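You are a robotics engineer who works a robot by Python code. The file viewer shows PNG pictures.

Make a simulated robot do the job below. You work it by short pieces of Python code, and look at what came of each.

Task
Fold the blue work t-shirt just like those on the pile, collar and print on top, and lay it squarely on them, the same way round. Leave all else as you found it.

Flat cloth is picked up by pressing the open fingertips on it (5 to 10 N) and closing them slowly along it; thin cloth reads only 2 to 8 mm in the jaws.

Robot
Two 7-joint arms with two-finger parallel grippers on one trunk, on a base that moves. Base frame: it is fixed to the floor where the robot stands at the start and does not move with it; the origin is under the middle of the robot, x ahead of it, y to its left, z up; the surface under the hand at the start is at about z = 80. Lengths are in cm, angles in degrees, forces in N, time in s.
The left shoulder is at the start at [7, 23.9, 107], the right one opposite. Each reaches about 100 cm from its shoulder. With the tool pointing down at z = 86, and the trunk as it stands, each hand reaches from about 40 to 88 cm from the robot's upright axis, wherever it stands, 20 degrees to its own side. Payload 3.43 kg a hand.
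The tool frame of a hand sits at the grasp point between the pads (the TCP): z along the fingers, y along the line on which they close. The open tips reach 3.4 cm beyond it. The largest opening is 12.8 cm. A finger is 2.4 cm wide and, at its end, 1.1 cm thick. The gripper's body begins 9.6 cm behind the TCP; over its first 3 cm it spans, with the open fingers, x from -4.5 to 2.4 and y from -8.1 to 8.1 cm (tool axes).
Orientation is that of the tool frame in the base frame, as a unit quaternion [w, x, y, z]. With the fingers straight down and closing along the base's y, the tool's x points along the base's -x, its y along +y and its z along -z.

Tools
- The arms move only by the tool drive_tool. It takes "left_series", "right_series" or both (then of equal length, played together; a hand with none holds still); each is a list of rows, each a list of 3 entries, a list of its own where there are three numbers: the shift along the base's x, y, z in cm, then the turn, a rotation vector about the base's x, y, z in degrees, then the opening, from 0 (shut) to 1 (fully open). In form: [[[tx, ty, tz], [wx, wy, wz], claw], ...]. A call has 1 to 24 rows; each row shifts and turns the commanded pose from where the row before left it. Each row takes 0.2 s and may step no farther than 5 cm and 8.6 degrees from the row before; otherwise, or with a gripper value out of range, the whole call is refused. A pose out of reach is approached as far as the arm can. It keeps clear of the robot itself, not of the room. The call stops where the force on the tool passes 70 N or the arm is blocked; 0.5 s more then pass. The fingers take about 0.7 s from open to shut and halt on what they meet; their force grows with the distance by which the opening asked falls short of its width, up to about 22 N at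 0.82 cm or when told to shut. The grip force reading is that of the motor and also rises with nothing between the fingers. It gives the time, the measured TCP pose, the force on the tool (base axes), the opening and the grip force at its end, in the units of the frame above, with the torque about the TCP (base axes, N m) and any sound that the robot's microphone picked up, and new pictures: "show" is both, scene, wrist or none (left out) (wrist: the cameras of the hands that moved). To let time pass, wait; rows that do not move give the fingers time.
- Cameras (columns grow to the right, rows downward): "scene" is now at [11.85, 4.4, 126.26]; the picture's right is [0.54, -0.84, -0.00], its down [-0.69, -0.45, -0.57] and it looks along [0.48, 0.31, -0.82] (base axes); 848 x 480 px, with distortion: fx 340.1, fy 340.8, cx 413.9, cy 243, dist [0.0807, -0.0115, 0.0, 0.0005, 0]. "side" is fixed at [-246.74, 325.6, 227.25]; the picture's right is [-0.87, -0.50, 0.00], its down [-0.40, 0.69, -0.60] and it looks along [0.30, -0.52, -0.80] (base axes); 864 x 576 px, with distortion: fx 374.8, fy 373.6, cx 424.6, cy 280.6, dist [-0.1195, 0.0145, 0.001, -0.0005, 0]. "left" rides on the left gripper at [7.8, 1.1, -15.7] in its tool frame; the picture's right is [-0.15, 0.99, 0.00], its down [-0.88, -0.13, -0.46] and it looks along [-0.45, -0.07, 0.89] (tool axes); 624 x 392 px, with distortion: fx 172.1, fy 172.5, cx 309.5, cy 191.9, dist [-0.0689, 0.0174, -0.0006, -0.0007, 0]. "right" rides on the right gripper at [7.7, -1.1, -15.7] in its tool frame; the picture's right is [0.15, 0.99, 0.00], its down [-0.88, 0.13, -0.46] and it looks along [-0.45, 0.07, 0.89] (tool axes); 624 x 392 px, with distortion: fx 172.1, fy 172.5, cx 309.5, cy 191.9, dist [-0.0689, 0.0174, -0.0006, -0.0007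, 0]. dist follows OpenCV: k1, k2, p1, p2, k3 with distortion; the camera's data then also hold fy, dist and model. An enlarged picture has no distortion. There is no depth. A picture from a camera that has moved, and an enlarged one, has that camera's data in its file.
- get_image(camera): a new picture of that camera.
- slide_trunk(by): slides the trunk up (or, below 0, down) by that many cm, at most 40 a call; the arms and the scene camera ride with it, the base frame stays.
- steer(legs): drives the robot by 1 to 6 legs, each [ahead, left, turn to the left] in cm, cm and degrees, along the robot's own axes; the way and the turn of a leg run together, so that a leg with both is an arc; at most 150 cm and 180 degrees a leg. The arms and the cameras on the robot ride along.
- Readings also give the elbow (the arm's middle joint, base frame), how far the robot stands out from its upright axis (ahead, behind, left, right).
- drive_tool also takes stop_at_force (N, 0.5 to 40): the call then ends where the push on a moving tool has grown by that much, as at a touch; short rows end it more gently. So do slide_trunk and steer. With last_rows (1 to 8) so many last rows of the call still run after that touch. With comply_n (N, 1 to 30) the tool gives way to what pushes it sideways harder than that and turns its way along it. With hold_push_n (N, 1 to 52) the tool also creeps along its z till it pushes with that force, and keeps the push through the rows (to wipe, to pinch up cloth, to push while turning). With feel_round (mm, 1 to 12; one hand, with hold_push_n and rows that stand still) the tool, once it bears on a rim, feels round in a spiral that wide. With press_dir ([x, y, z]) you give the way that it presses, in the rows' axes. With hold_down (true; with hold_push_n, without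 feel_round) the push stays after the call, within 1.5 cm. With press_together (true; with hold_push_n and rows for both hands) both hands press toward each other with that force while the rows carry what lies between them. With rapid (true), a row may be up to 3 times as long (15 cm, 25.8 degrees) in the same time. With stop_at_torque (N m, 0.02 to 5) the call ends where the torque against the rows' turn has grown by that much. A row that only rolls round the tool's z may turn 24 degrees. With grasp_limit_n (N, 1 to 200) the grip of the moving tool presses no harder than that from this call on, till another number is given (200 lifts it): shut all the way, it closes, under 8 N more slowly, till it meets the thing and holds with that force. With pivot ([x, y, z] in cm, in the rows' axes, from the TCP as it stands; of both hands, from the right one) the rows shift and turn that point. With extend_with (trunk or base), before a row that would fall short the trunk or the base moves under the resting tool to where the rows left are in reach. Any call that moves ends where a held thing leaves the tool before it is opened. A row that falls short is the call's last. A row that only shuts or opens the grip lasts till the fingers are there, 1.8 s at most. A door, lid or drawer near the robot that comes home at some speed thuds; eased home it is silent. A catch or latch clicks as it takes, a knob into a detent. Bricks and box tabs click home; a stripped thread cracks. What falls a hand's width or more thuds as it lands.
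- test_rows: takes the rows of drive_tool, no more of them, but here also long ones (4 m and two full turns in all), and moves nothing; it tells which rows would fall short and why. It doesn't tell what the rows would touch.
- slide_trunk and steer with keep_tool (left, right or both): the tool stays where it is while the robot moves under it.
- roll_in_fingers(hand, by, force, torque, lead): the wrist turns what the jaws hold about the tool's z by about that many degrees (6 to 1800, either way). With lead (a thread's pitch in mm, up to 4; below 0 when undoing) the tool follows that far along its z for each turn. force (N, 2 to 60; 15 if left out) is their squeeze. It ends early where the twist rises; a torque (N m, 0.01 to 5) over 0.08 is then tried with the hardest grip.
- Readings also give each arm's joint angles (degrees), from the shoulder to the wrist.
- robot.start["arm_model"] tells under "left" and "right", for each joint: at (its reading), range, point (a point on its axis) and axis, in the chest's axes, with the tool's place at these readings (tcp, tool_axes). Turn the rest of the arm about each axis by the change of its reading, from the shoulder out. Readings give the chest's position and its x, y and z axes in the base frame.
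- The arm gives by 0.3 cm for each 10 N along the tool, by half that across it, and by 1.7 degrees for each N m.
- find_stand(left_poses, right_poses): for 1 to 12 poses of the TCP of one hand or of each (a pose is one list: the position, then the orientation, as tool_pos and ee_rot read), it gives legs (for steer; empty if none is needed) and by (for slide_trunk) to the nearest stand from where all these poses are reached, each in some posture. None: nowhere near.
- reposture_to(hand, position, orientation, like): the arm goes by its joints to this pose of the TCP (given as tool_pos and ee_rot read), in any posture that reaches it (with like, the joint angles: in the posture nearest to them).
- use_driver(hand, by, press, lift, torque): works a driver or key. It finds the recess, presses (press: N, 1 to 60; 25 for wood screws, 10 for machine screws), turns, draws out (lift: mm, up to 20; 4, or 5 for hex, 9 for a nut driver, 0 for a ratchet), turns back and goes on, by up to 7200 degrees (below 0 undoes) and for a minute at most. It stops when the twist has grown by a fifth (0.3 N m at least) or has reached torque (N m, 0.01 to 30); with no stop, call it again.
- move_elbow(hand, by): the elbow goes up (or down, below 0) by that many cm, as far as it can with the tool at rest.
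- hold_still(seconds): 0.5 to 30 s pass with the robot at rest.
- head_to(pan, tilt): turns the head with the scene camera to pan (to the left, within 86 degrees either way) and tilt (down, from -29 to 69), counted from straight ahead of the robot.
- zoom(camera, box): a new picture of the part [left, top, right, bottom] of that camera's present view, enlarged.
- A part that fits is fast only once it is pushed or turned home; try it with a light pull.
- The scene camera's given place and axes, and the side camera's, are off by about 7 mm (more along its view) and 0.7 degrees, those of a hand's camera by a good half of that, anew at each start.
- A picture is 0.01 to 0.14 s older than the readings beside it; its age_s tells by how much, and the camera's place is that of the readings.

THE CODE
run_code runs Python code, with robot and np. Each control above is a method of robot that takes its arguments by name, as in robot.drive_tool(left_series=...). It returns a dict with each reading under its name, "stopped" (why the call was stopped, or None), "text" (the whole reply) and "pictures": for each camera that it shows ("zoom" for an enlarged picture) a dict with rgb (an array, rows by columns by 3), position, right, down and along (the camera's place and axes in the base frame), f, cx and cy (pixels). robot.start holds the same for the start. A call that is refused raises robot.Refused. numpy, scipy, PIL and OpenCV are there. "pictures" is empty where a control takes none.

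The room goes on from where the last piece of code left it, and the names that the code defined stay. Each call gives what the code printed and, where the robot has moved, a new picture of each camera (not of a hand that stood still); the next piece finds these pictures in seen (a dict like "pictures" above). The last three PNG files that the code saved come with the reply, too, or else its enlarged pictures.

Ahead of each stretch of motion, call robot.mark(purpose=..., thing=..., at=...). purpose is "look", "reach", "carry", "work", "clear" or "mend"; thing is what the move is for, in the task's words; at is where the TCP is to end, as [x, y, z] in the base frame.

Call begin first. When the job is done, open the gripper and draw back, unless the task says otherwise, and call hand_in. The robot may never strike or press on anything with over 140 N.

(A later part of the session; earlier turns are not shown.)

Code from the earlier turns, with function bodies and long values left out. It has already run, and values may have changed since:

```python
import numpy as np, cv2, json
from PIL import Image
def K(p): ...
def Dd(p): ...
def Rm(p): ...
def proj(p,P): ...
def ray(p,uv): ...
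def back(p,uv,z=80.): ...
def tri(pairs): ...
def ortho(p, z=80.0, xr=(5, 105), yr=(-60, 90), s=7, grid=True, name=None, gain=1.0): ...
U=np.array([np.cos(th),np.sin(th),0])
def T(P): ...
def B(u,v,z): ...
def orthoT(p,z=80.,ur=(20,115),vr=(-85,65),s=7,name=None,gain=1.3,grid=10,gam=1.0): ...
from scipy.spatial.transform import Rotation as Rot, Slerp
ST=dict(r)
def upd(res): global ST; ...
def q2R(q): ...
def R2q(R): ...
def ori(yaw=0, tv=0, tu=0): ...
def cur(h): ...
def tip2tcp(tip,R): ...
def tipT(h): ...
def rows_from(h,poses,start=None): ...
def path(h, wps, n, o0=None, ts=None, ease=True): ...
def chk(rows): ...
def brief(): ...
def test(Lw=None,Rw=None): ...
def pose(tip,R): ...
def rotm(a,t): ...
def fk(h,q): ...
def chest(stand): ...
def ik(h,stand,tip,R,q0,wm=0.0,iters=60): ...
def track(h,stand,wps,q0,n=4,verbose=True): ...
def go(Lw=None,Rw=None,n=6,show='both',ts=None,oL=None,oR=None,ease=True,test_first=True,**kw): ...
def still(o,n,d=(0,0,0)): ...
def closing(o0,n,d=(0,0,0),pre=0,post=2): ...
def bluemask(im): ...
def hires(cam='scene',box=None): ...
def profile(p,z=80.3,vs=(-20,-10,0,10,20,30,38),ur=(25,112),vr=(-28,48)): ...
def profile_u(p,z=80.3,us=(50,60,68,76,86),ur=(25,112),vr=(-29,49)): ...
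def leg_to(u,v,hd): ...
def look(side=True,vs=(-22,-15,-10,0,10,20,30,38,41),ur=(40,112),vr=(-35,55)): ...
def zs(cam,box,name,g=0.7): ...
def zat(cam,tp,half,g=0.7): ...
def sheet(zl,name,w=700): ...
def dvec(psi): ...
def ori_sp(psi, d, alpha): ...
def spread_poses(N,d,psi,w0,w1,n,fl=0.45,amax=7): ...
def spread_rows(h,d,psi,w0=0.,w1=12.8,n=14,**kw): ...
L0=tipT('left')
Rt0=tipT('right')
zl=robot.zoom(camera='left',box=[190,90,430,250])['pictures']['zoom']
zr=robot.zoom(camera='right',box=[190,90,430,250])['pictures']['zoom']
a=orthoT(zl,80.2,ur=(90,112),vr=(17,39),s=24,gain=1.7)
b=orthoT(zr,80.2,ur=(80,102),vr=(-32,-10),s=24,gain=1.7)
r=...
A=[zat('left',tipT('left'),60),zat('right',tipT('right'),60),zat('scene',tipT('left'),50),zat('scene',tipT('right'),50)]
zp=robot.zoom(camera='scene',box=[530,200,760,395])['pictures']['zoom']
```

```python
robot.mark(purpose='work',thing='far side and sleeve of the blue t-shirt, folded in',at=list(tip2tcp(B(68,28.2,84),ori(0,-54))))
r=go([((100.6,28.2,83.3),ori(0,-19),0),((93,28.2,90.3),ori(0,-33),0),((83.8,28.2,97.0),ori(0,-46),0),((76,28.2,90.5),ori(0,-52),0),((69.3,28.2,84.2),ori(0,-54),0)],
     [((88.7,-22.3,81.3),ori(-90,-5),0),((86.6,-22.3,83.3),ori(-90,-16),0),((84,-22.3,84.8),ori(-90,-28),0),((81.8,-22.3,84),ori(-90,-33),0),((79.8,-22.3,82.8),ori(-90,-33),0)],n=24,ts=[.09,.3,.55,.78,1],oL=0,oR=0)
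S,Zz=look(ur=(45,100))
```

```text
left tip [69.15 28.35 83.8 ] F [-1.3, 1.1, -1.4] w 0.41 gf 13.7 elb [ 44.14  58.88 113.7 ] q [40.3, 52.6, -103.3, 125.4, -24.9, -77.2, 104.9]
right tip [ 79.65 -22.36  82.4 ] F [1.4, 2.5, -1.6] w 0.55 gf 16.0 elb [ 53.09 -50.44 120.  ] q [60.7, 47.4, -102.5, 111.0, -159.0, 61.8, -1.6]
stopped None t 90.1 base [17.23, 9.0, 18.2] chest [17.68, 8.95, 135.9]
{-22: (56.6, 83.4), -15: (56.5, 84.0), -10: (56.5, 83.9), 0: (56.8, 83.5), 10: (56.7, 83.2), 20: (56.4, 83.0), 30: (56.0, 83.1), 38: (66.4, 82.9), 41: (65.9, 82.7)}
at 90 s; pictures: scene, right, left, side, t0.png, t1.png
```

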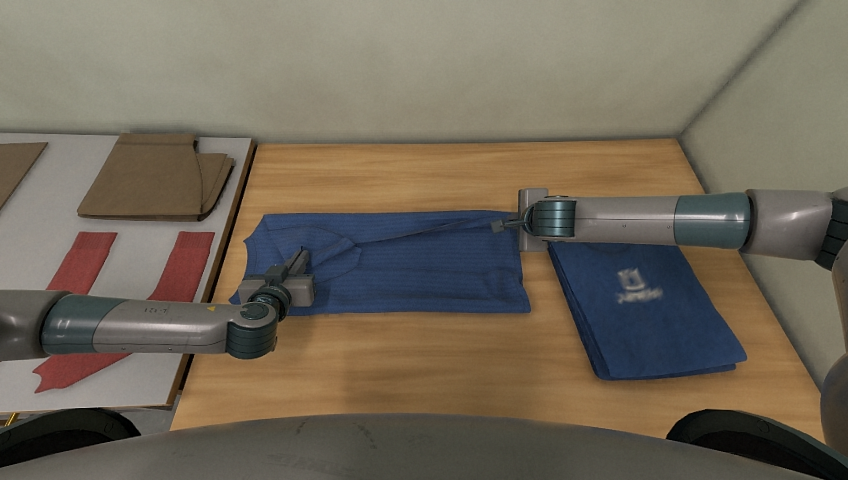

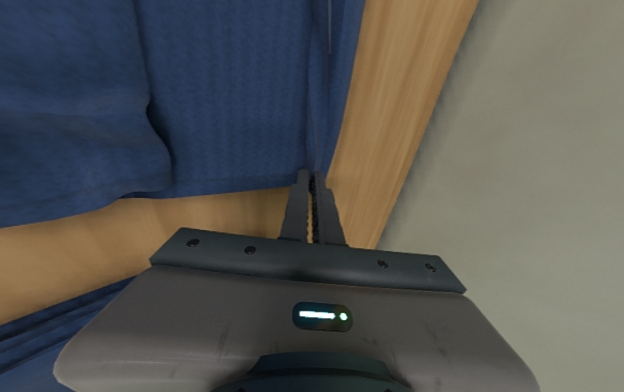

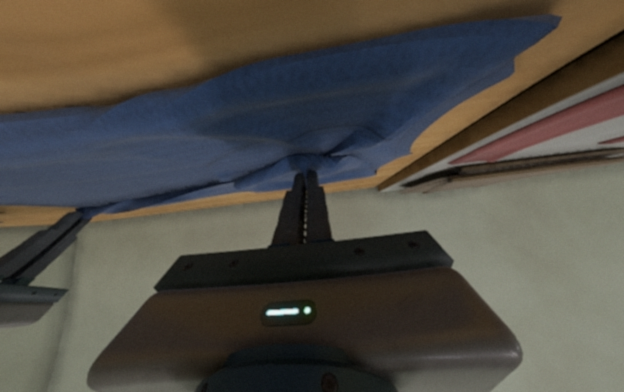

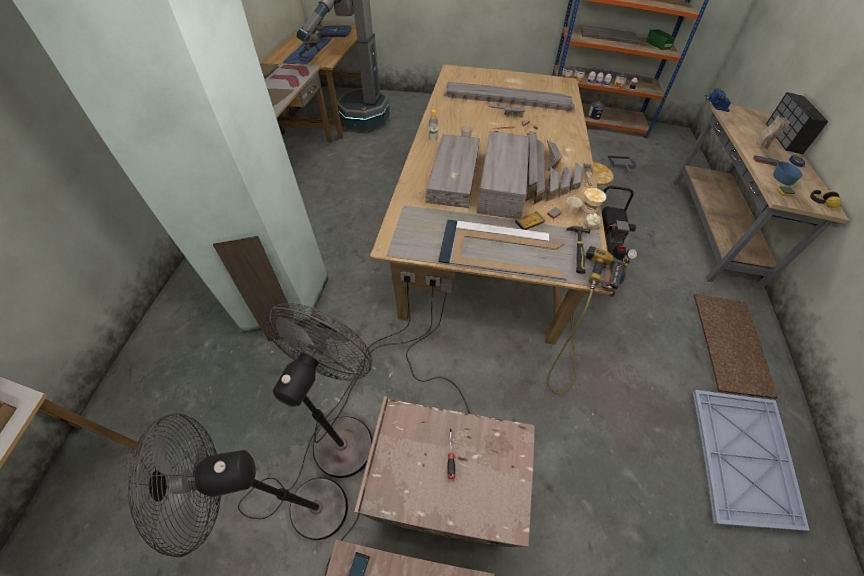

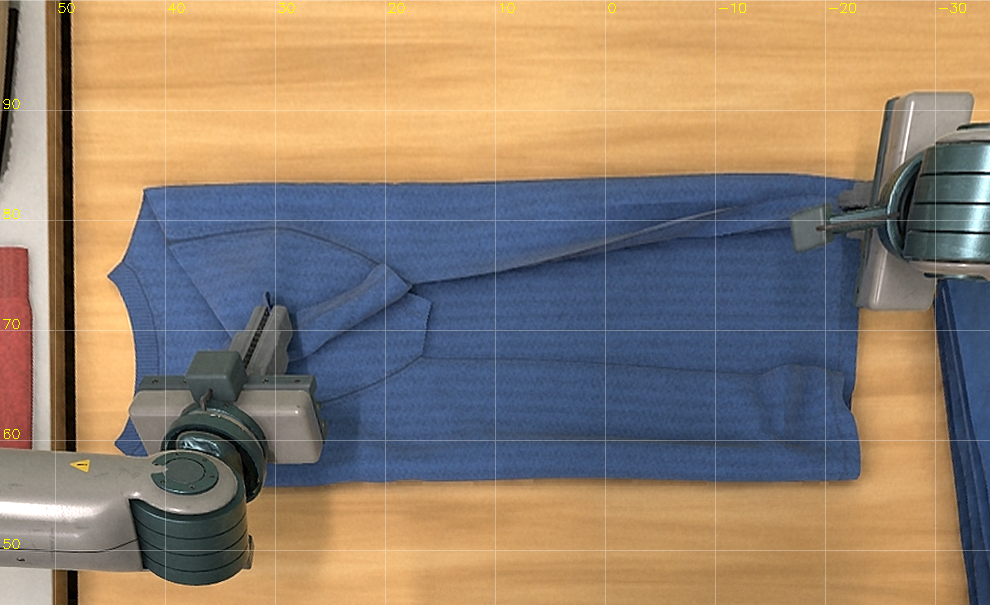

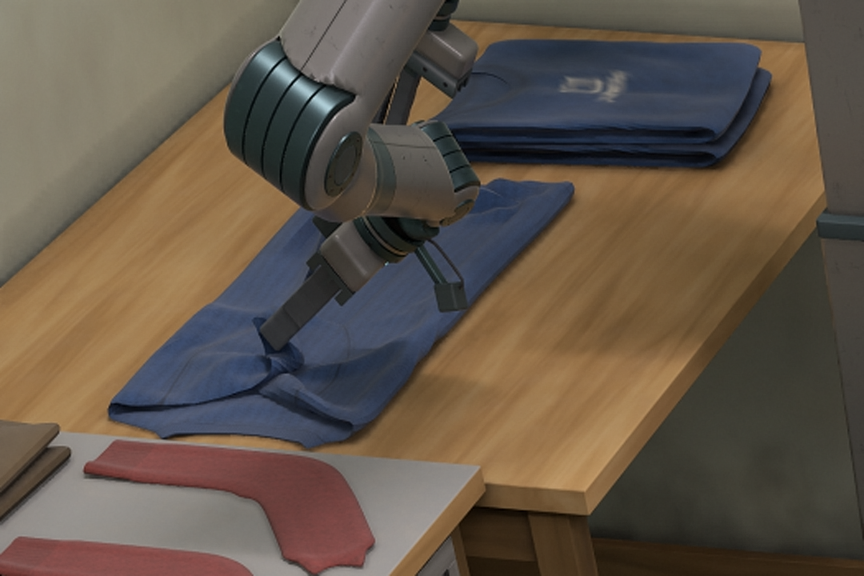

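```python
r=go([((68.3,28.3,83.8),ori(0,-54),0)],[((77.8,-22.3,81.7),ori(-90,-32),0)],n=4,oL=0,oR=0)
A=[zat('right',(78,-18,82),90),zat('left',(78,-18,82),50),zat('scene',(76,-14,82),70),zat('scene',(70,26,82),70)]
sheet(A,'t2.png')
print({k:(float(a),float(b)) for k,(a,b) in profile(r['pictures']['scene'],80.5,vs=(-21,-15,-10,0,10,20,30,38)).items()})
```

```text
left tip [68.35 28.34 83.8 ] F [-0.7, 1.3, -1.9] w 0.41 gf 13.7 elb [ 44.05  58.91 113.8 ] q [40.3, 52.6, -104.7, 125.9, -25.8, -78.2, 105.7]
right tip [ 77.82 -22.28  81.74] F [2.1, 1.7, -1.7] w 0.55 gf 15.1 elb [ 52.37 -50.72 119.5 ] q [59.1, 47.9, -102.7, 112.7, -160.6, 62.8, -0.5]
stopped None t 91.5 base [17.23, 9.0, 18.2] chest [17.68, 8.95, 135.99]
{-21: (56.6, 82.8), -15: (56.5, 83.2), -10: (56.5, 83.3), 0: (56.8, 83.3), 10: (56.7, 83.2), 20: (56.4, 82.8), 30: (56.0, 82.8), 38: (65.2, 82.5)}
at 92 s; pictures: scene, right, left, side, t2.png
```

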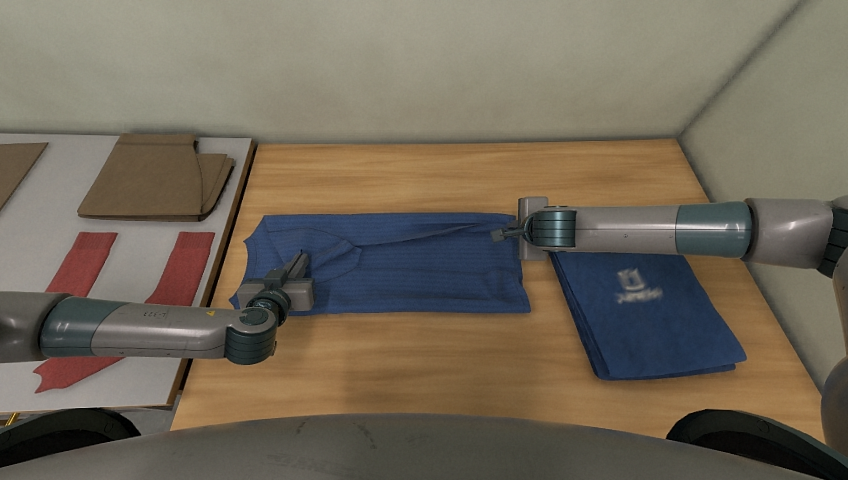

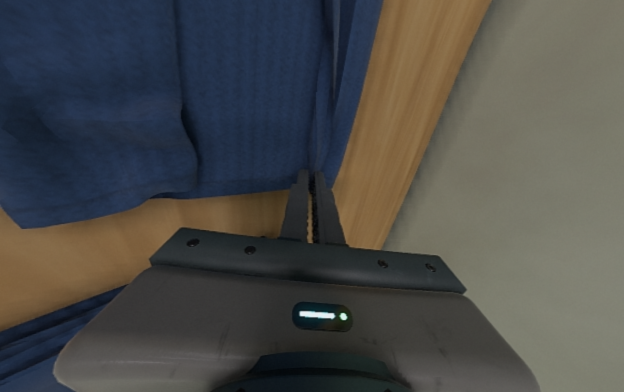

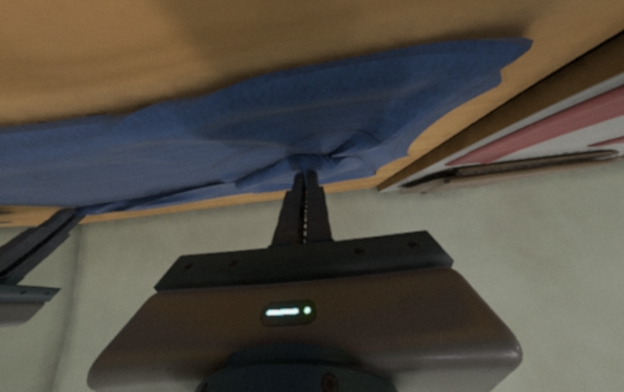

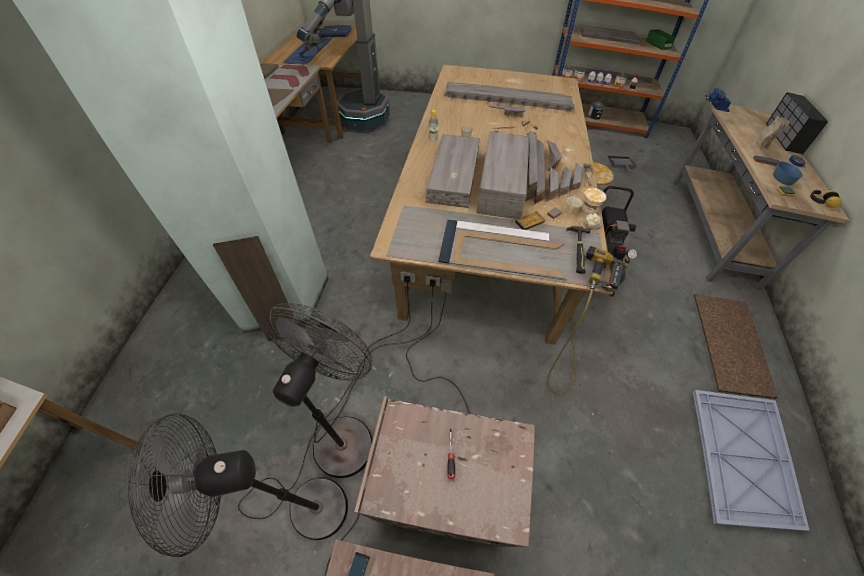

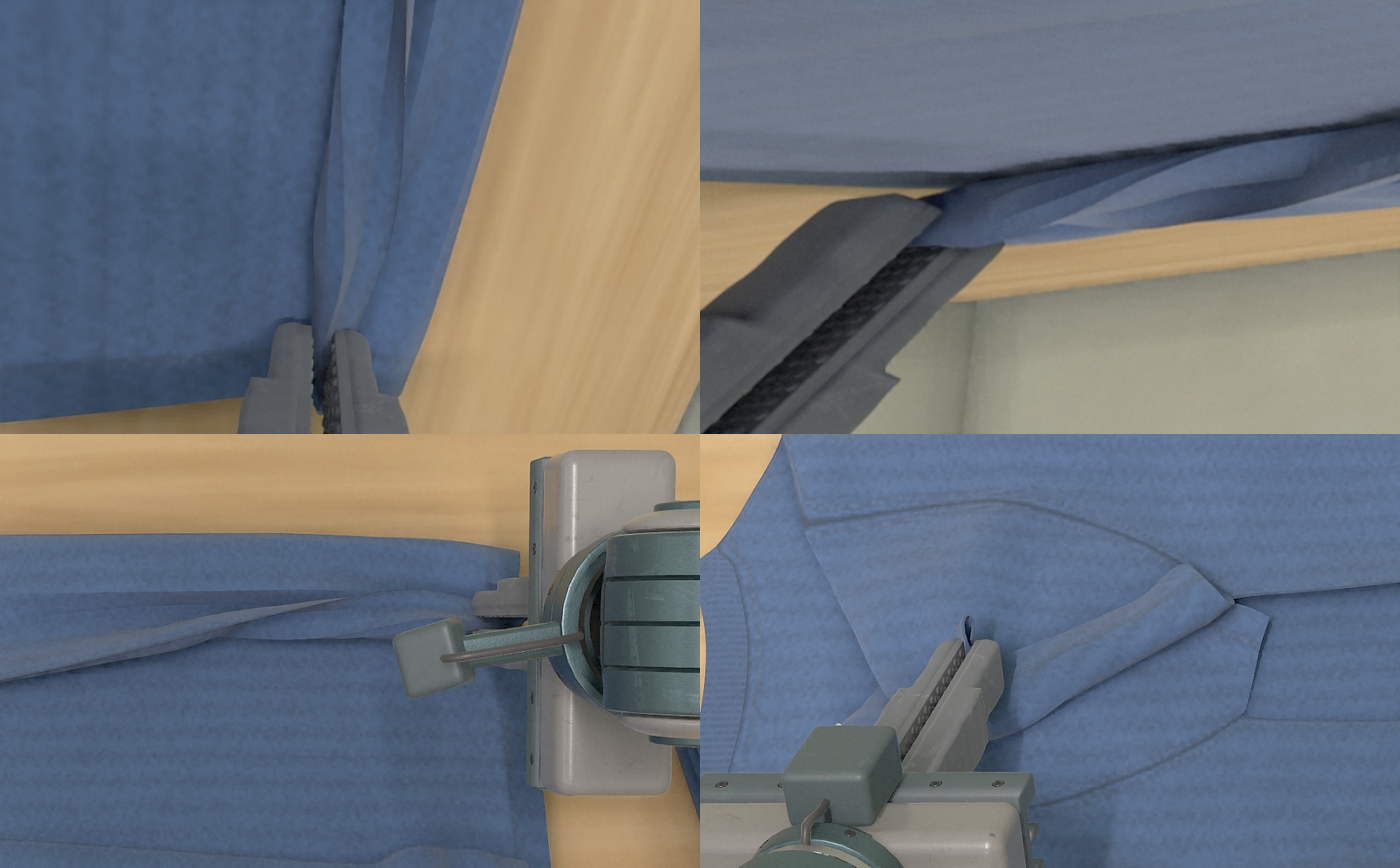

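```python
robot.mark(purpose='clear',thing='far flap of the blue t-shirt',at=list(tip2tcp(B(72,28,88),ori(-80))))
r=go([((68.2,28.3,84),ori(0,-54),3.8)],[((78.5,-22.3,82.5),ori(-90,-32),3.0)],n=4,oL=0.45,oR=0.6,show='none',ease=False)
r=go([((65.5,28.3,87),ori(-8,-46),3.8),((68,28,91),ori(-45,-20),2.5),((73,27.6,88.5),ori(-90,3),1.5)],
     [((76.8,-22.3,85.5),ori(-90,-26),3.0),((77.5,-21.5,88),ori(-90,-10),2.5),((79.5,-20.5,87),ori(-90,3),1.5)],n=18,ts=[.2,.6,1])
S,Zz=look(ur=(45,100))
A=[zat('left',(68,27,82),90),zat('right',(77,-18,82),90),zat('right',(68,27,82),45),zat('side',(70,26,82),18)]
sheet(A,'t2.png')
```

```text
left tip [68.2  28.24 83.93] F [-1.4, 1.1, -1.7] w 3.77 gf 0.0 elb [ 43.98  59.03 113.9 ] q [40.4, 52.9, -104.7, 126.3, -25.8, -78.0, 105.3]
right tip [ 78.43 -22.27  82.45] F [0.7, 1.5, -2.6] w 2.96 gf 0.0 elb [ 52.52 -50.88 119.9 ] q [60.0, 48.1, -102.2, 112.6, -159.1, 62.3, -1.3]
stopped None t 93.0 base [17.23, 9.0, 18.2] chest [17.67, 8.95, 135.99]
left tip [72.91 27.58 88.57] F [-0.1, 1.1, -0.3] w 1.59 gf 0.0 elb [ 59.64  53.51 132.1 ] q [86.0, 42.4, -117.4, 105.9, 81.0, -63.2, -24.1]
right tip [ 79.51 -20.49  87.06] F [-0.7, 0.0, 0.5] w 1.44 gf 0.0 elb [ 60.36 -45.06 126.1 ] q [74.9, 38.2, -100.5, 91.6, -100.9, 72.3, -34.1]
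stopped None t 97.2 base [17.23, 9.0, 18.2] chest [17.84, 9.0, 135.94]
{-22: (56.6, 82.2), -15: (56.5, 83.5), -10: (56.5, 83.7), 0: (56.8, 83.4), 10: (56.6, 83.3), 20: (56.4, 83.0), 30: (56.0, 82.9), 38: (55.7, 82.8), 41: (55.9, 99.2)}
Traceback (most recent call last):
  File "code37", line 7, in <module>
    A=[zat('left',(68,27,82),90),zat('right',(77,-18,82),90),zat('right',(68,27,82),45),zat('side',(70,26,82),18)]
                                                             ~~~^^^^^^^^^^^^^^^^^^^^^^^
  File "code26", line 9, in zat
    zz=robot.zoom(camera=cam,box=[int(round(x)) for x in bx])['pictures']['zoom']
       ~~~~~~~~~~^^^^^^^^^^^^^^^^^^^^^^^^^^^^^^^^^^^^^^^^^^^^
Refused: -9955 is not a number from 0 to 624
at 97 s; pictures: scene, right, left, side, t0.png, t1.png
```

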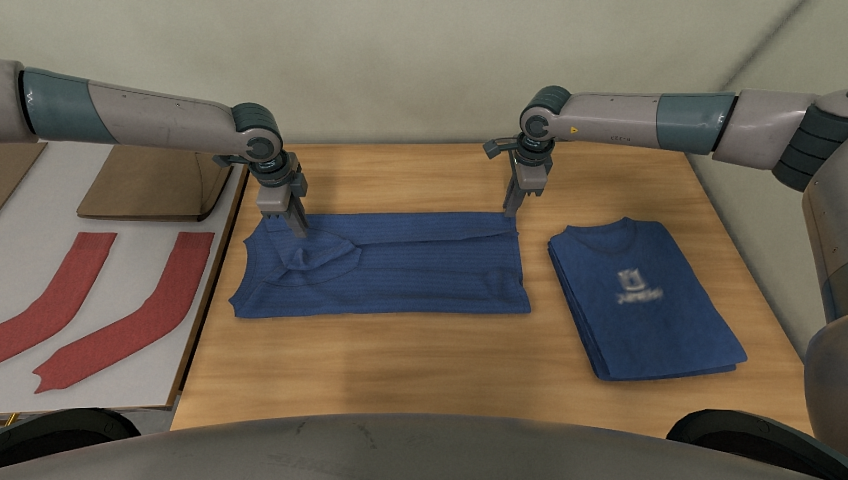

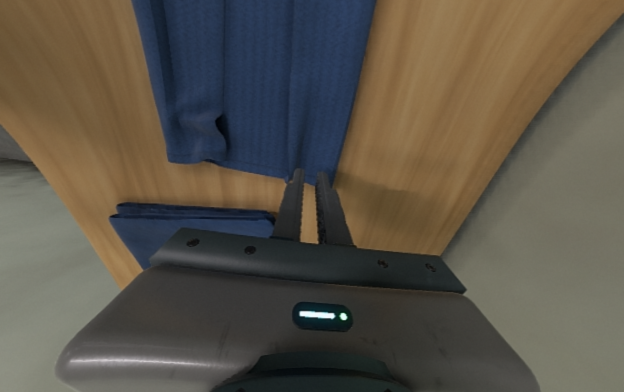

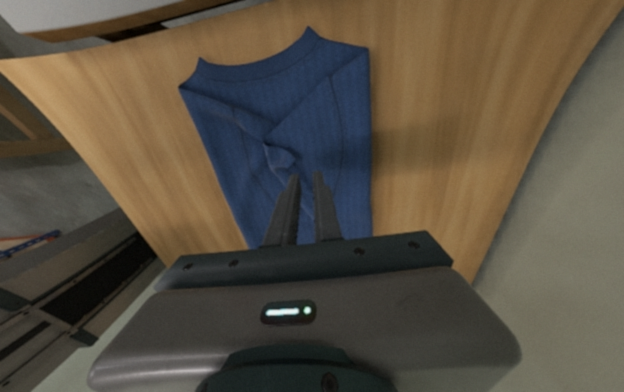

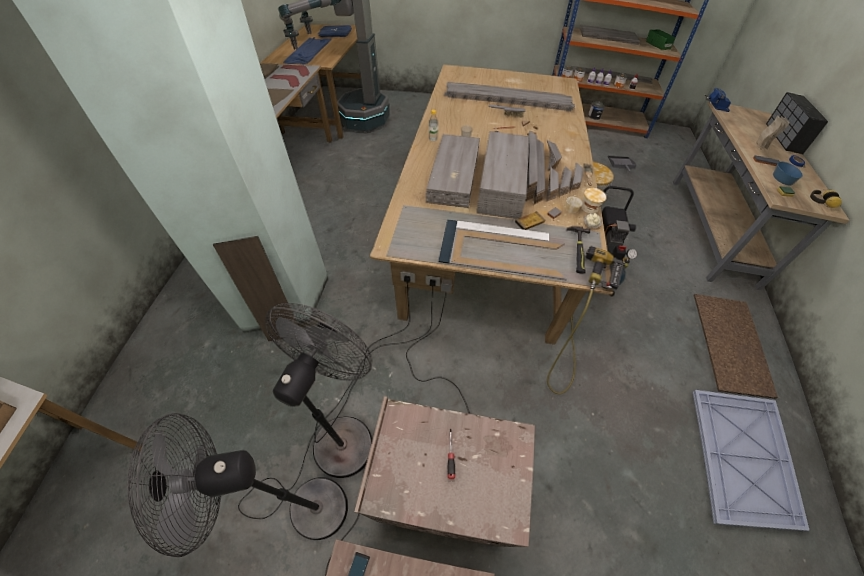

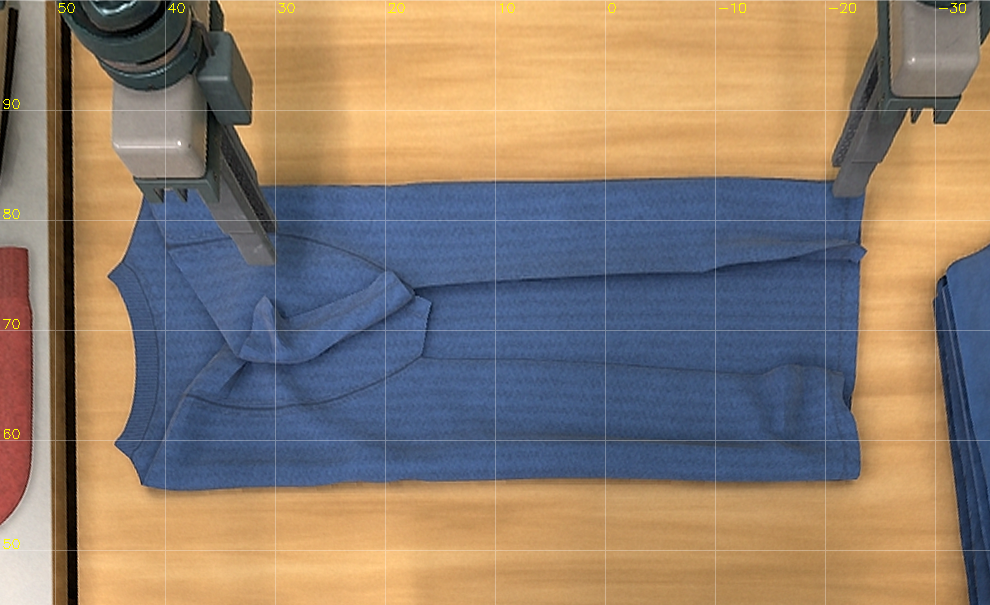

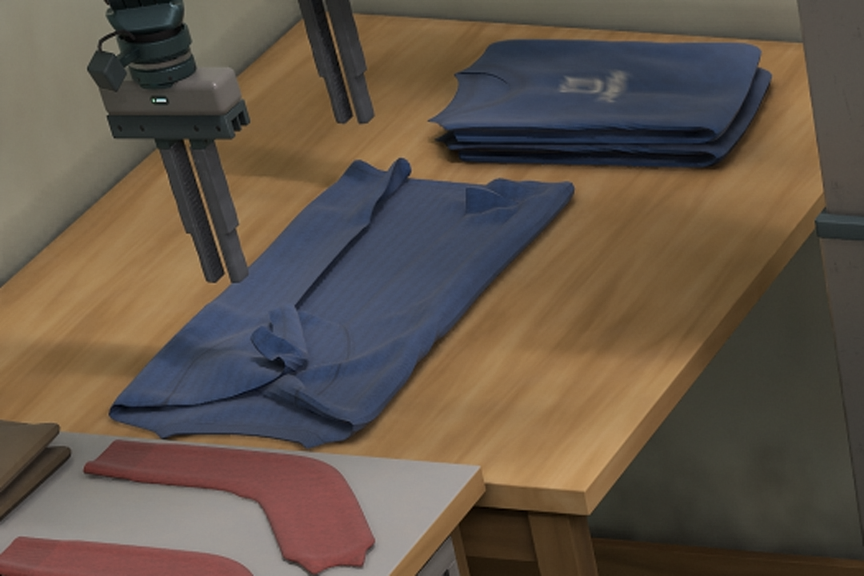

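```python
A=[zat('left',(68,29,82),70),zat('right',(77,-18,82),70),zat('scene',(68,29,82),50),zat('scene',(77,-18,82),40)]
sheet(A,'t2.png')
def sh2uv(zz,x,y,w=700): 
    H,W=zz['rgb'].shape[:2]; return [x*W/w,y*H/int(w*.62)]
a=orthoT(A[0],82,ur=(58,84),vr=(17,43),s=20,gain=1.8); b=orthoT(A[1],81.3,ur=(66,92),vr=(-30,-4),s=20,gain=1.8)
Image.fromarray(np.hstack([a,b])).save('t0.png')
```

```text
at 97 s; pictures: t2.png, t0.png
```

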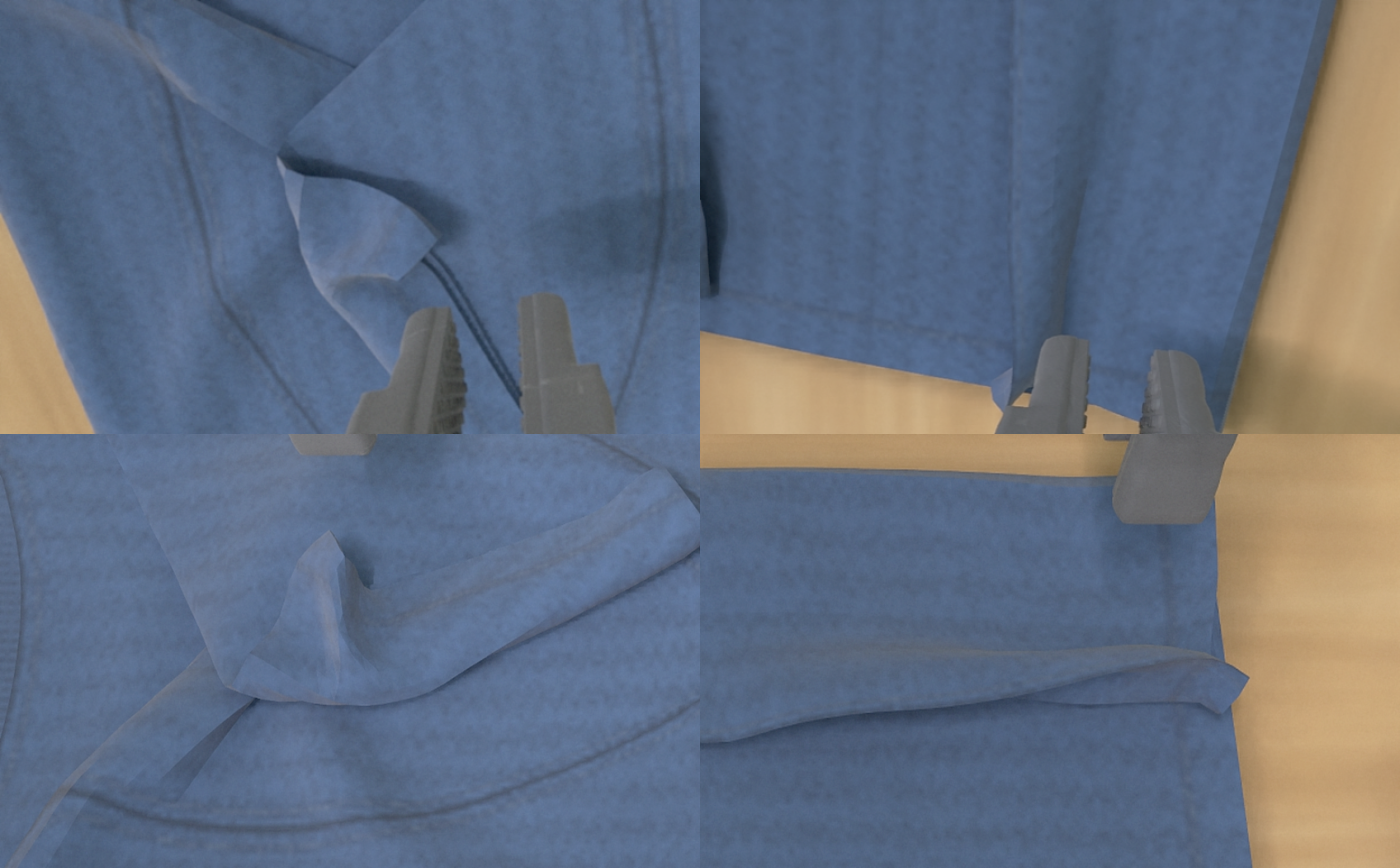

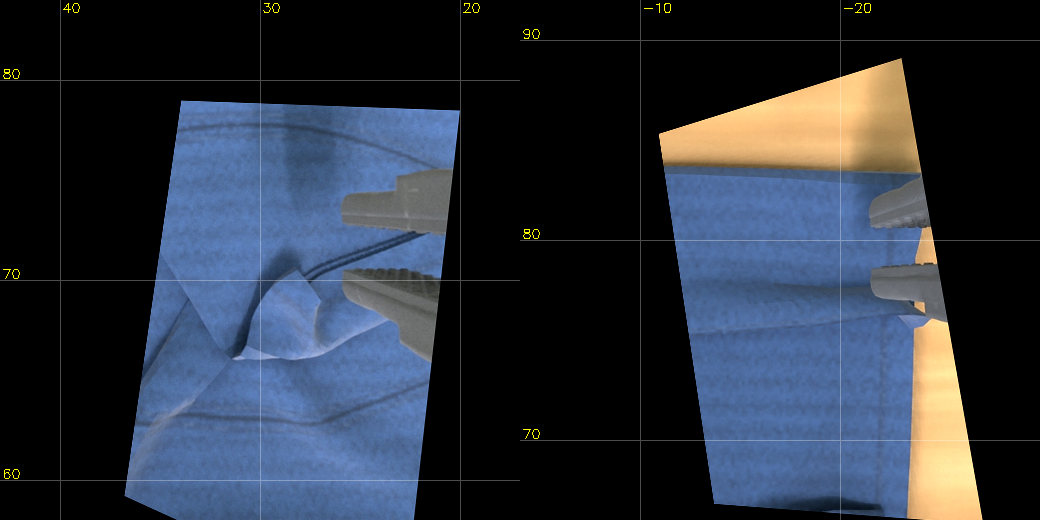

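```python
psL,psR=-95,-90
dL=-dvec(psL); dR=-dvec(psR); print(dL,dR)
RL=ori_sp(psL,dL,7); RR=ori_sp(psR,dR,7)
robot.mark(purpose='work',thing='far sleeve and hem corner of the blue t-shirt, smoothed flat',at=list(tip2tcp(B(67,28.8,80.8),RL)))
r=go([((73.5,28.2,84),RL,0),((73.5,28.2,81.2),RL,0)],[((80.4,-20.8,83.5),RR,0),((80.4,-20.8,81.0),RR,0)],n=7,ts=[.6,1],show='none')
r=upd(robot.drive_tool(left_series=still(0,6),right_series=still(0,6),hold_push_n=6,show='wrist')); brief()
A=[zat('left',tipT('left'),60),zat('right',tipT('right'),60)]; sheet(A,'t2.png')
```

```text
[-0.9961947   0.08715574 -0.        ] [-1.000000e+00 -6.123234e-17 -0.000000e+00]
left tip [73.55 28.27 81.16] F [-0.6, 0.6, 0.2] w 0.0 gf 17.4 elb [ 60.94  50.76 127.8 ] q [79.3, 37.9, -118.9, 94.0, 83.5, -59.6, -36.0]
right tip [ 80.44 -20.78  81.02] F [-0.1, -0.5, 1.6] w 0.0 gf 17.0 elb [ 61.18 -41.96 122.6 ] q [70.0, 33.3, -100.7, 78.6, -97.7, 70.5, -42.5]
stopped None t 99.1 base [17.23, 9.0, 18.2] chest [17.87, 9.02, 135.94]
left tip [73.51 28.27 80.65] F [0.8, 0.7, 5.9] w 0.0 gf 17.5 elb [ 60.91  50.67 127.4 ] q [78.7, 37.7, -118.8, 93.5, 83.2, -59.3, -36.1]
right tip [ 80.37 -20.78  80.55] F [0.9, -0.7, 4.2] w 0.0 gf 17.0 elb [ 61.15 -41.74 122.3 ] q [69.6, 33.1, -100.7, 78.1, -98.0, 70.1, -42.6]
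stopped None t 100.7 base [17.23, 9.0, 18.2] chest [17.79, 8.98, 135.95]
at 101 s; pictures: scene, right, left, side, t2.png
```

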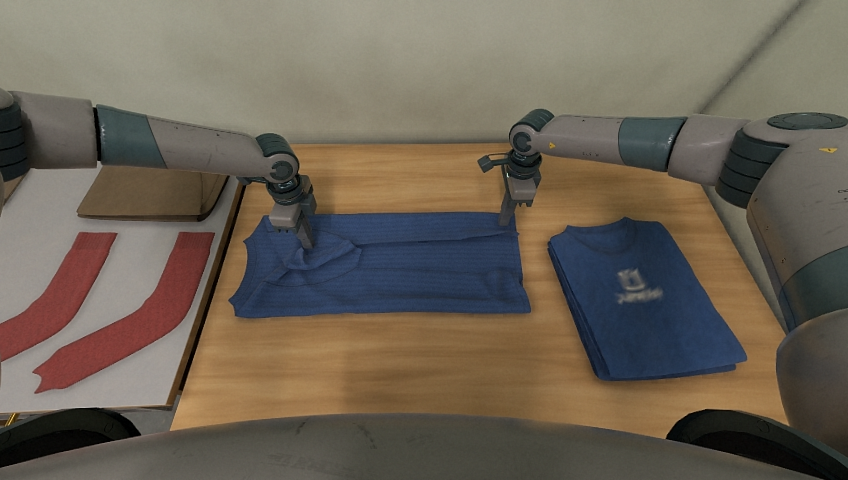

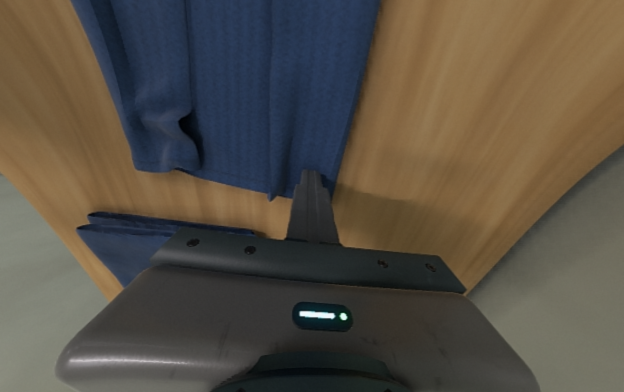

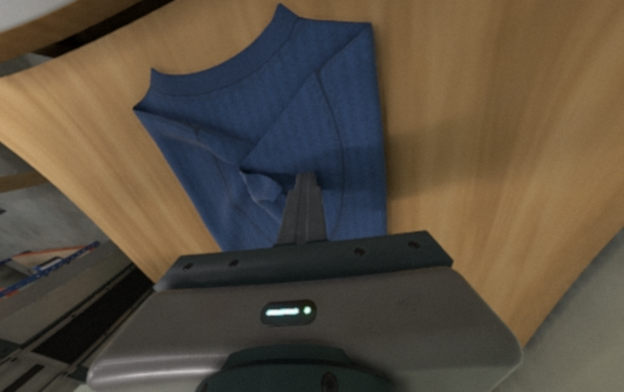

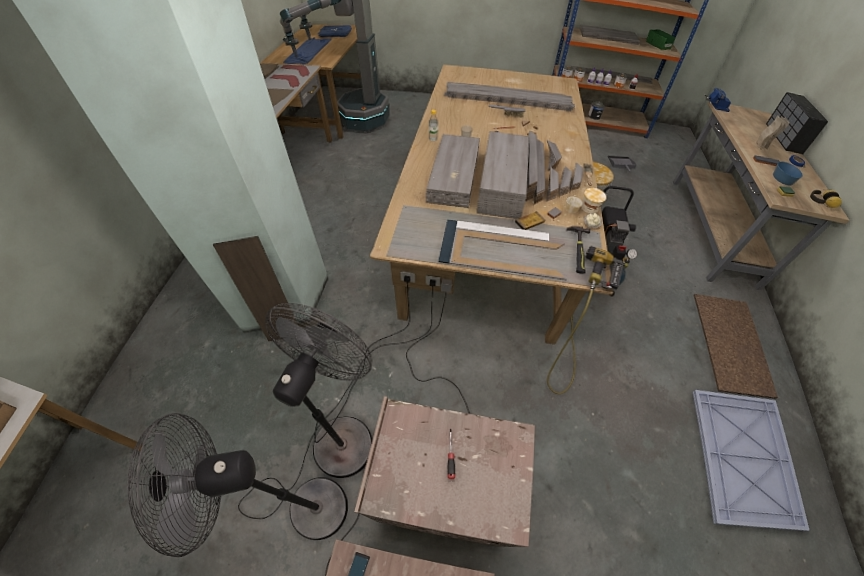

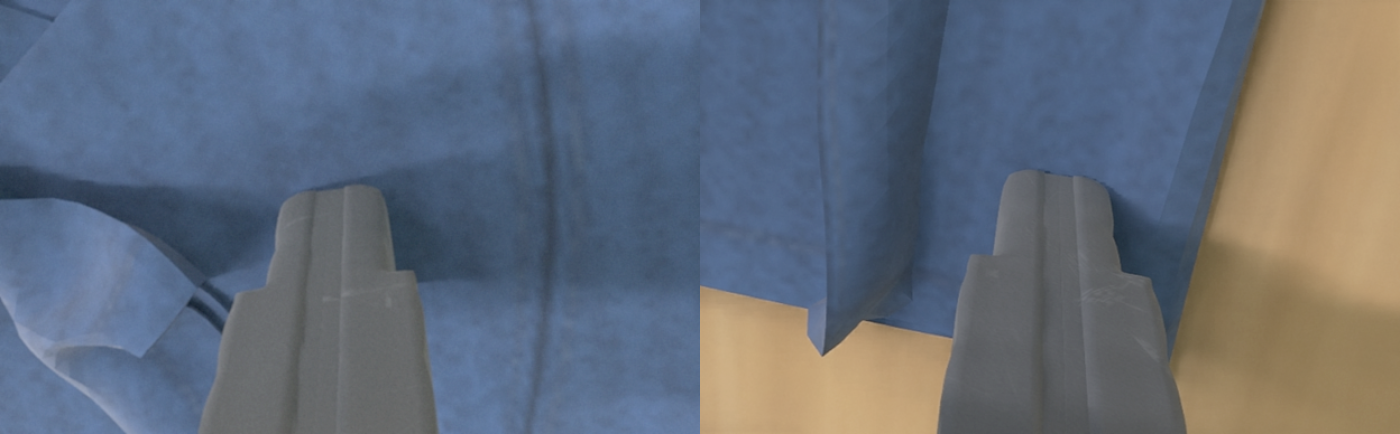

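```python
Lr=spread_rows('left',dL,psL,0,12.8,16,fl=0.6,amax=7); Rr=spread_rows('right',dR,psR,0,6.4,16,fl=0.55,amax=7)
r=upd(robot.drive_tool(left_series=Lr+still(12.8,1),right_series=Rr+still(6.4,1),hold_push_n=6,show='both')); brief()
S,Zz=look(ur=(45,100))
```

```text
left tip [67.3  28.7  80.78] F [2.3, 1.1, 5.1] w 12.8 gf 0.0 elb [ 57.8   54.65 127.3 ] q [77.5, 44.2, -120.6, 109.4, 67.0, -57.7, -20.9]
right tip [ 77.25 -20.74  80.71] F [1.2, 0.7, 4.5] w 6.44 gf 0.8 elb [ 59.64 -44.39 122.5 ] q [69.2, 37.1, -101.9, 88.7, -104.1, 68.1, -34.5]
stopped None t 104.5 base [17.23, 9.0, 18.2] chest [17.76, 8.98, 135.95]
{-22: (56.7, 82.3), -15: (56.6, 83.7), -10: (56.6, 83.7), 0: (56.8, 83.4), 10: (56.7, 83.4), 20: (56.8, 83.2), 30: (56.6, 83.2), 38: (56.3, 68.1), 41: (56.6, 76.8)}
at 104 s; pictures: scene, right, left, side, t0.png, t1.png
```

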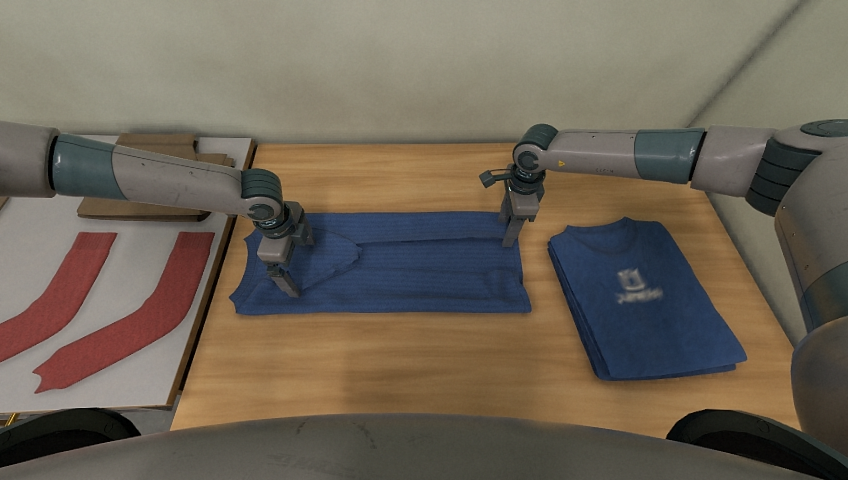

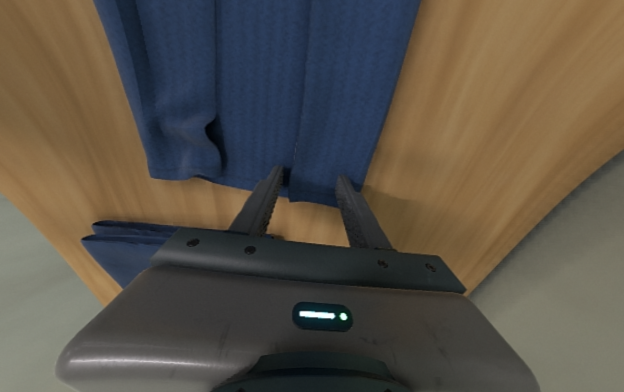

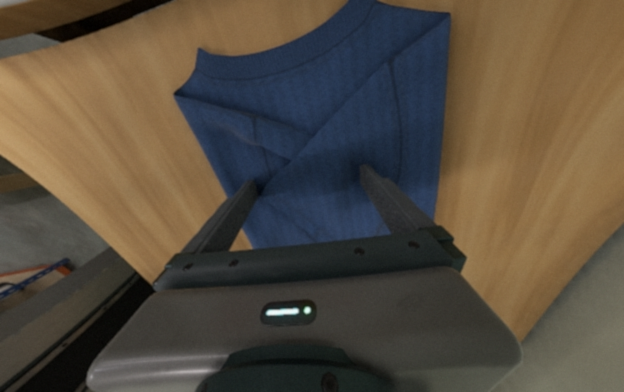

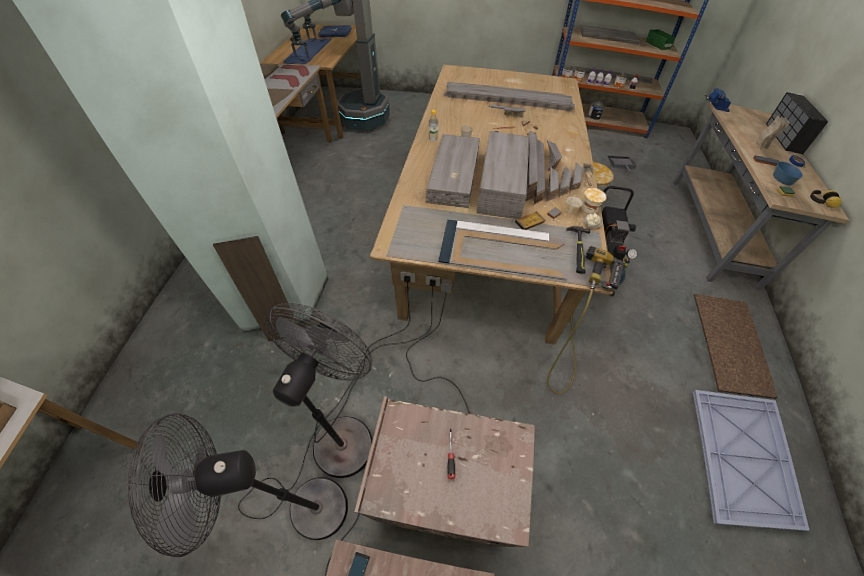

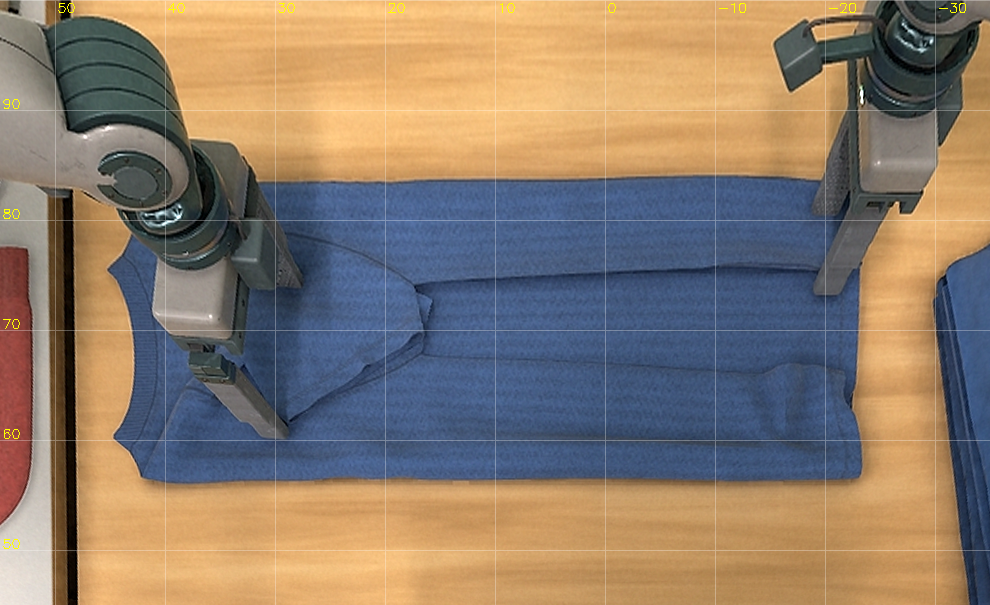

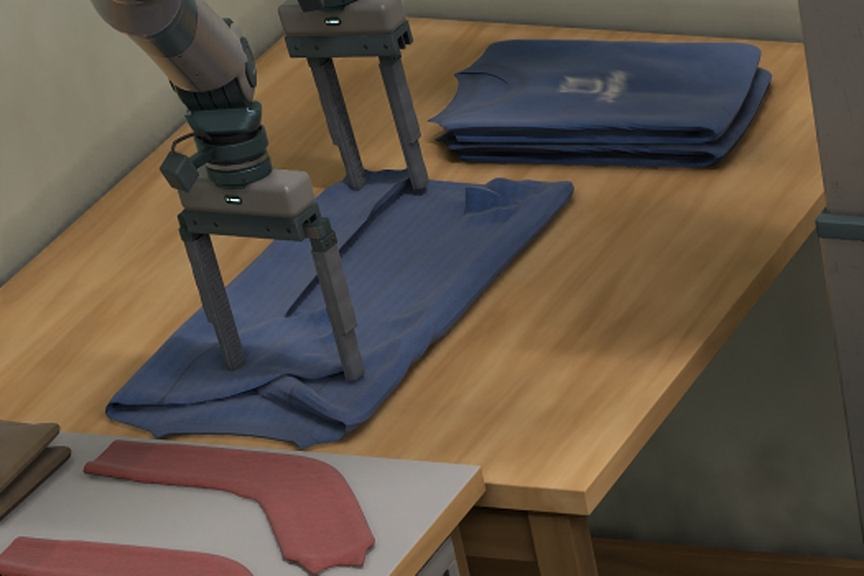

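```python
def segd(a,b,c,d):
    s=np.linspace(0,1,15); P=a+(b-a)*s[:,None]; Q=c+(d-c)*s[:,None]
    return np.linalg.norm(P[:,None]-Q[None],axis=2).min()
def both(seq,qL,qR,n=3):
    qL=np.array(qL,float); qR=np.array(qR,float); prev=None
    for w in seq:
        st,Lp,LR,Rp,RR_=w
        for a in (np.arange(1,n+1)/n if prev else [1.]):
            if prev:
                s_=tuple(np.array(prev[0])*(1-a)+np.array(st)*a)
                lp=np.array(prev[1])*(1-a)+np.array(Lp)*a; rp=np.array(prev[3])*(1-a)+np.array(Rp)*a
                lr=Slerp([0,1],Rot.concatenate([prev[2],LR]))(a); rr=Slerp([0,1],Rot.concatenate([prev[4],RR_]))(a)
            else: s_,lp,rp,lr,rr=st,Lp,Rp,LR,RR_
            qL,eL,mL,pL=ik('left',s_,lp,lr,qL); qR,eR,mR,pR=ik('right',s_,rp,rr,qR)
        prev=w
        sl=[pL[1],pL[3],pL[5],np.array(Lp,float)]; sr=[pR[1],pR[3],pR[5],np.array(Rp,float)]
        dm=min(segd(sl[i],sl[i+1],sr[j],sr[j+1]) for i in range(3) for j in range(3))
        print(np.round(Lp),np.round(Rp),'L e%.1f m%.0f j%d'%(eL,mL.min(),mL.argmin()+1),qL.round(0),pL[3].round(0),'| R e%.1f m%.0f j%d'%(eR,mR.min(),mR.argmin()+1),qR.round(0),pR[3].round(0),'d%.0f'%dm)
qL=ST['left_joint angles']; qR=ST['right_joint angles']
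for yl in (0,-180):
  for zc in (124,):
    s1=(19.2,3.1,0,zc); s2=(12,2,-20,zc)
    print('yl',yl,'zc',zc)
    both([((19.2,3.1,0,136),(67.3,28.7,86),ori(-95),(77,-20.7,86),ori(-90)),
      (s1,(75,33,88),ori((yl-95)/2),(64,-14,83),ori(-179)),
      (s1,(81.3,38.7,80.5),ori(yl),(58,38.7,80.5),ori(-180)),
      (s1,(81.3,10,107),ori(yl),(58,10,107),ori(-180)),
      (s1,(81.3,-18,82),ori(yl),(58,-18,82),ori(-180)),
      (s1,(81.3,-8,110),ori(yl),(58,-8,110),ori(-180)),
      (s2,(62,-18,112),ori(yl+50),(47,-36,112),ori(-130)),
      (s2,(46,-35.7,109),ori(yl+98),(49.3,-58.8,109),ori(-82)),
      (s2,(70.3,-32.3,84),ori(yl+98),(73.6,-55.4,84),ori(-82))],qL,qR)
```

```text
yl 0 zc 124
[67. 29. 86.] [ 77. -21.  86.] L e0.0 m27 j3 [  82.   46. -120.  115.   68.  -61.  -19.] [ 57.  56. 130.] | R e0.0 m45 j6 [  73.   41. -101.   97. -107.   70.  -29.] [ 59. -46. 125.] d48
[75 33 88] [ 64 -14  83] L e0.0 m35 j4 [  94.   51. -111.  109.   87.  -72.   11.] [ 55.  58. 125.] | R e0.0 m17 j4 [  69.   42.  -90.  127. -110.   88.   84.] [ 58. -47. 112.] d48
[81. 39. 80.] [58. 39. 80.] L e0.0 m36 j3 [  86.   49. -111.   91.   87.  -66.   43.] [ 57.  57. 121.] | R e5.2 m1 j2 [  62.  -22.  -90.   77. -118.   88.   98.] [ 60.  -2. 106.] d20
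[ 81.  10. 107.] [ 58  10 107] L e0.0 m29 j6 [ 107.   22. -100.   91.  106.  -86.   67.] [ 66.  40. 135.] | R e0.0 m15 j6 [ 93.   5. -77. 118. -80. 100. 115.] [ 69. -21. 127.] d21
[ 81. -18.  82.] [ 58 -18  82] L e0.0 m5 j2 [  79.  -18. -101.   47.   88.  -78.   66.] [ 65.  11. 116.] | R e0.0 m7 j4 [  69.   50.  -95.  137. -115.   86.   89.] [ 54. -51. 113.] d20
[ 81.  -8. 110.] [ 58  -8 110] L e0.0 m19 j6 [101.  -1. -87.  70. 100. -96.  72.] [ 68.  23. 133.] | R e0.0 m10 j4 [100.  32. -76. 134. -70.  97. 104.] [ 63. -41. 132.] d21
[ 62 -18 112] [ 47 -36 112] L e0.0 m18 j7 [108.  14. -91.  98. 108. -91. 154.] [ 67.  15. 137.] | R e0.0 m14 j6 [104.  51. -81. 125. -71. 101.   7.] [ 27. -62. 132.] d23
[ 46. -36. 109.] [ 49. -59. 109.] L e5.2 m1 j2 [ 140.  -22. -130.   84.  163.  -55.  171.] [ 45.  -4. 152.] | R e0.0 m15 j6 [105.  65. -92. 101. -81. 100. -82.] [ 17. -65. 129.] d23
[ 70. -32.  84.] [ 74. -55.  84.] L e0.0 m1 j7 [  99.  -17. -141.   55.  135.  -56.  171.] [ 60.  -5. 128.] | R e0.0 m37 j6 [ 82.  29. -96.  49. -89.  78. -97.] [ 41. -53. 118.] d23
yl -180 zc 124
[67. 29. 86.] [ 77. -21.  86.] L e0.0 m27 j3 [  82.   46. -120.  115.   68.  -61.  -19.] [ 57.  56. 130.] | R e0.0 m45 j6 [  73.   41. -101.   97. -107.   70.  -29.] [ 59. -46. 125.] d48
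[75 33 88] [ 64 -14  83] L e0.0 m31 j3 [  98.   50. -116.  109.   88.  -70.  -79.] [ 56.  58. 127.] | R e0.0 m17 j4 [  69.   42.  -90.  127. -110.   88.   84.] [ 58. -47. 112.] d48
[81. 39. 80.] [58. 39. 80.] L e0.0 m30 j3 [  90.   48. -117.   91.   90.  -63. -137.] [ 57.  57. 123.] | R e5.2 m1 j2 [  62.  -22.  -90.   77. -118.   88.   98.] [ 60.  -2. 106.] d20
[ 81.  10. 107.] [ 58  10 107] L e0.0 m32 j6 [ 110.   21. -105.   91.  108.  -83. -114.] [ 65.  39. 137.] | R e0.0 m15 j6 [ 93.   5. -77. 118. -80. 100. 115.] [ 69. -21. 127.] d20
[ 81. -18.  82.] [ 58 -18  82] L e0.0 m5 j2 [  80.  -18. -103.   47.   90.  -76. -114.] [ 65.  11. 117.] | R e0.0 m7 j4 [  69.   50.  -95.  137. -115.   86.   89.] [ 54. -51. 113.] d20
[ 81.  -8. 110.] [ 58  -8 110] L e0.0 m20 j6 [ 102.   -1.  -89.   70.  102.  -95. -108.] [ 68.  23. 133.] | R e0.0 m10 j4 [100.  32. -76. 134. -70.  97. 104.] [ 63. -41. 132.] d21
[ 62 -18 112] [ 47 -36 112] L e0.0 m26 j6 [110.  14. -94.  98. 110. -89. -27.] [ 67.  16. 139.] | R e0.0 m14 j6 [104.  51. -81. 125. -71. 101.   7.] [ 27. -62. 132.] d23
[ 46. -36. 109.] [ 49. -59. 109.] L e0.0 m8 j2 [112. -15. -95.  82. 112. -83.  33.] [ 57.  -4. 139.] | R e0.0 m15 j6 [105.  65. -92. 101. -81. 100. -82.] [ 17. -65. 129.] d23
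[ 70. -32.  84.] [ 74. -55.  84.] L e0.0 m15 j2 [  86.   -8. -108.   55.   97.  -73.    1.] [ 63.  -1. 120.] | R e0.0 m37 j6 [ 82.  29. -96.  49. -89.  78. -97.] [ 41. -53. 118.] d23
at 104 s; pictures: none, as the robot has not moved
```

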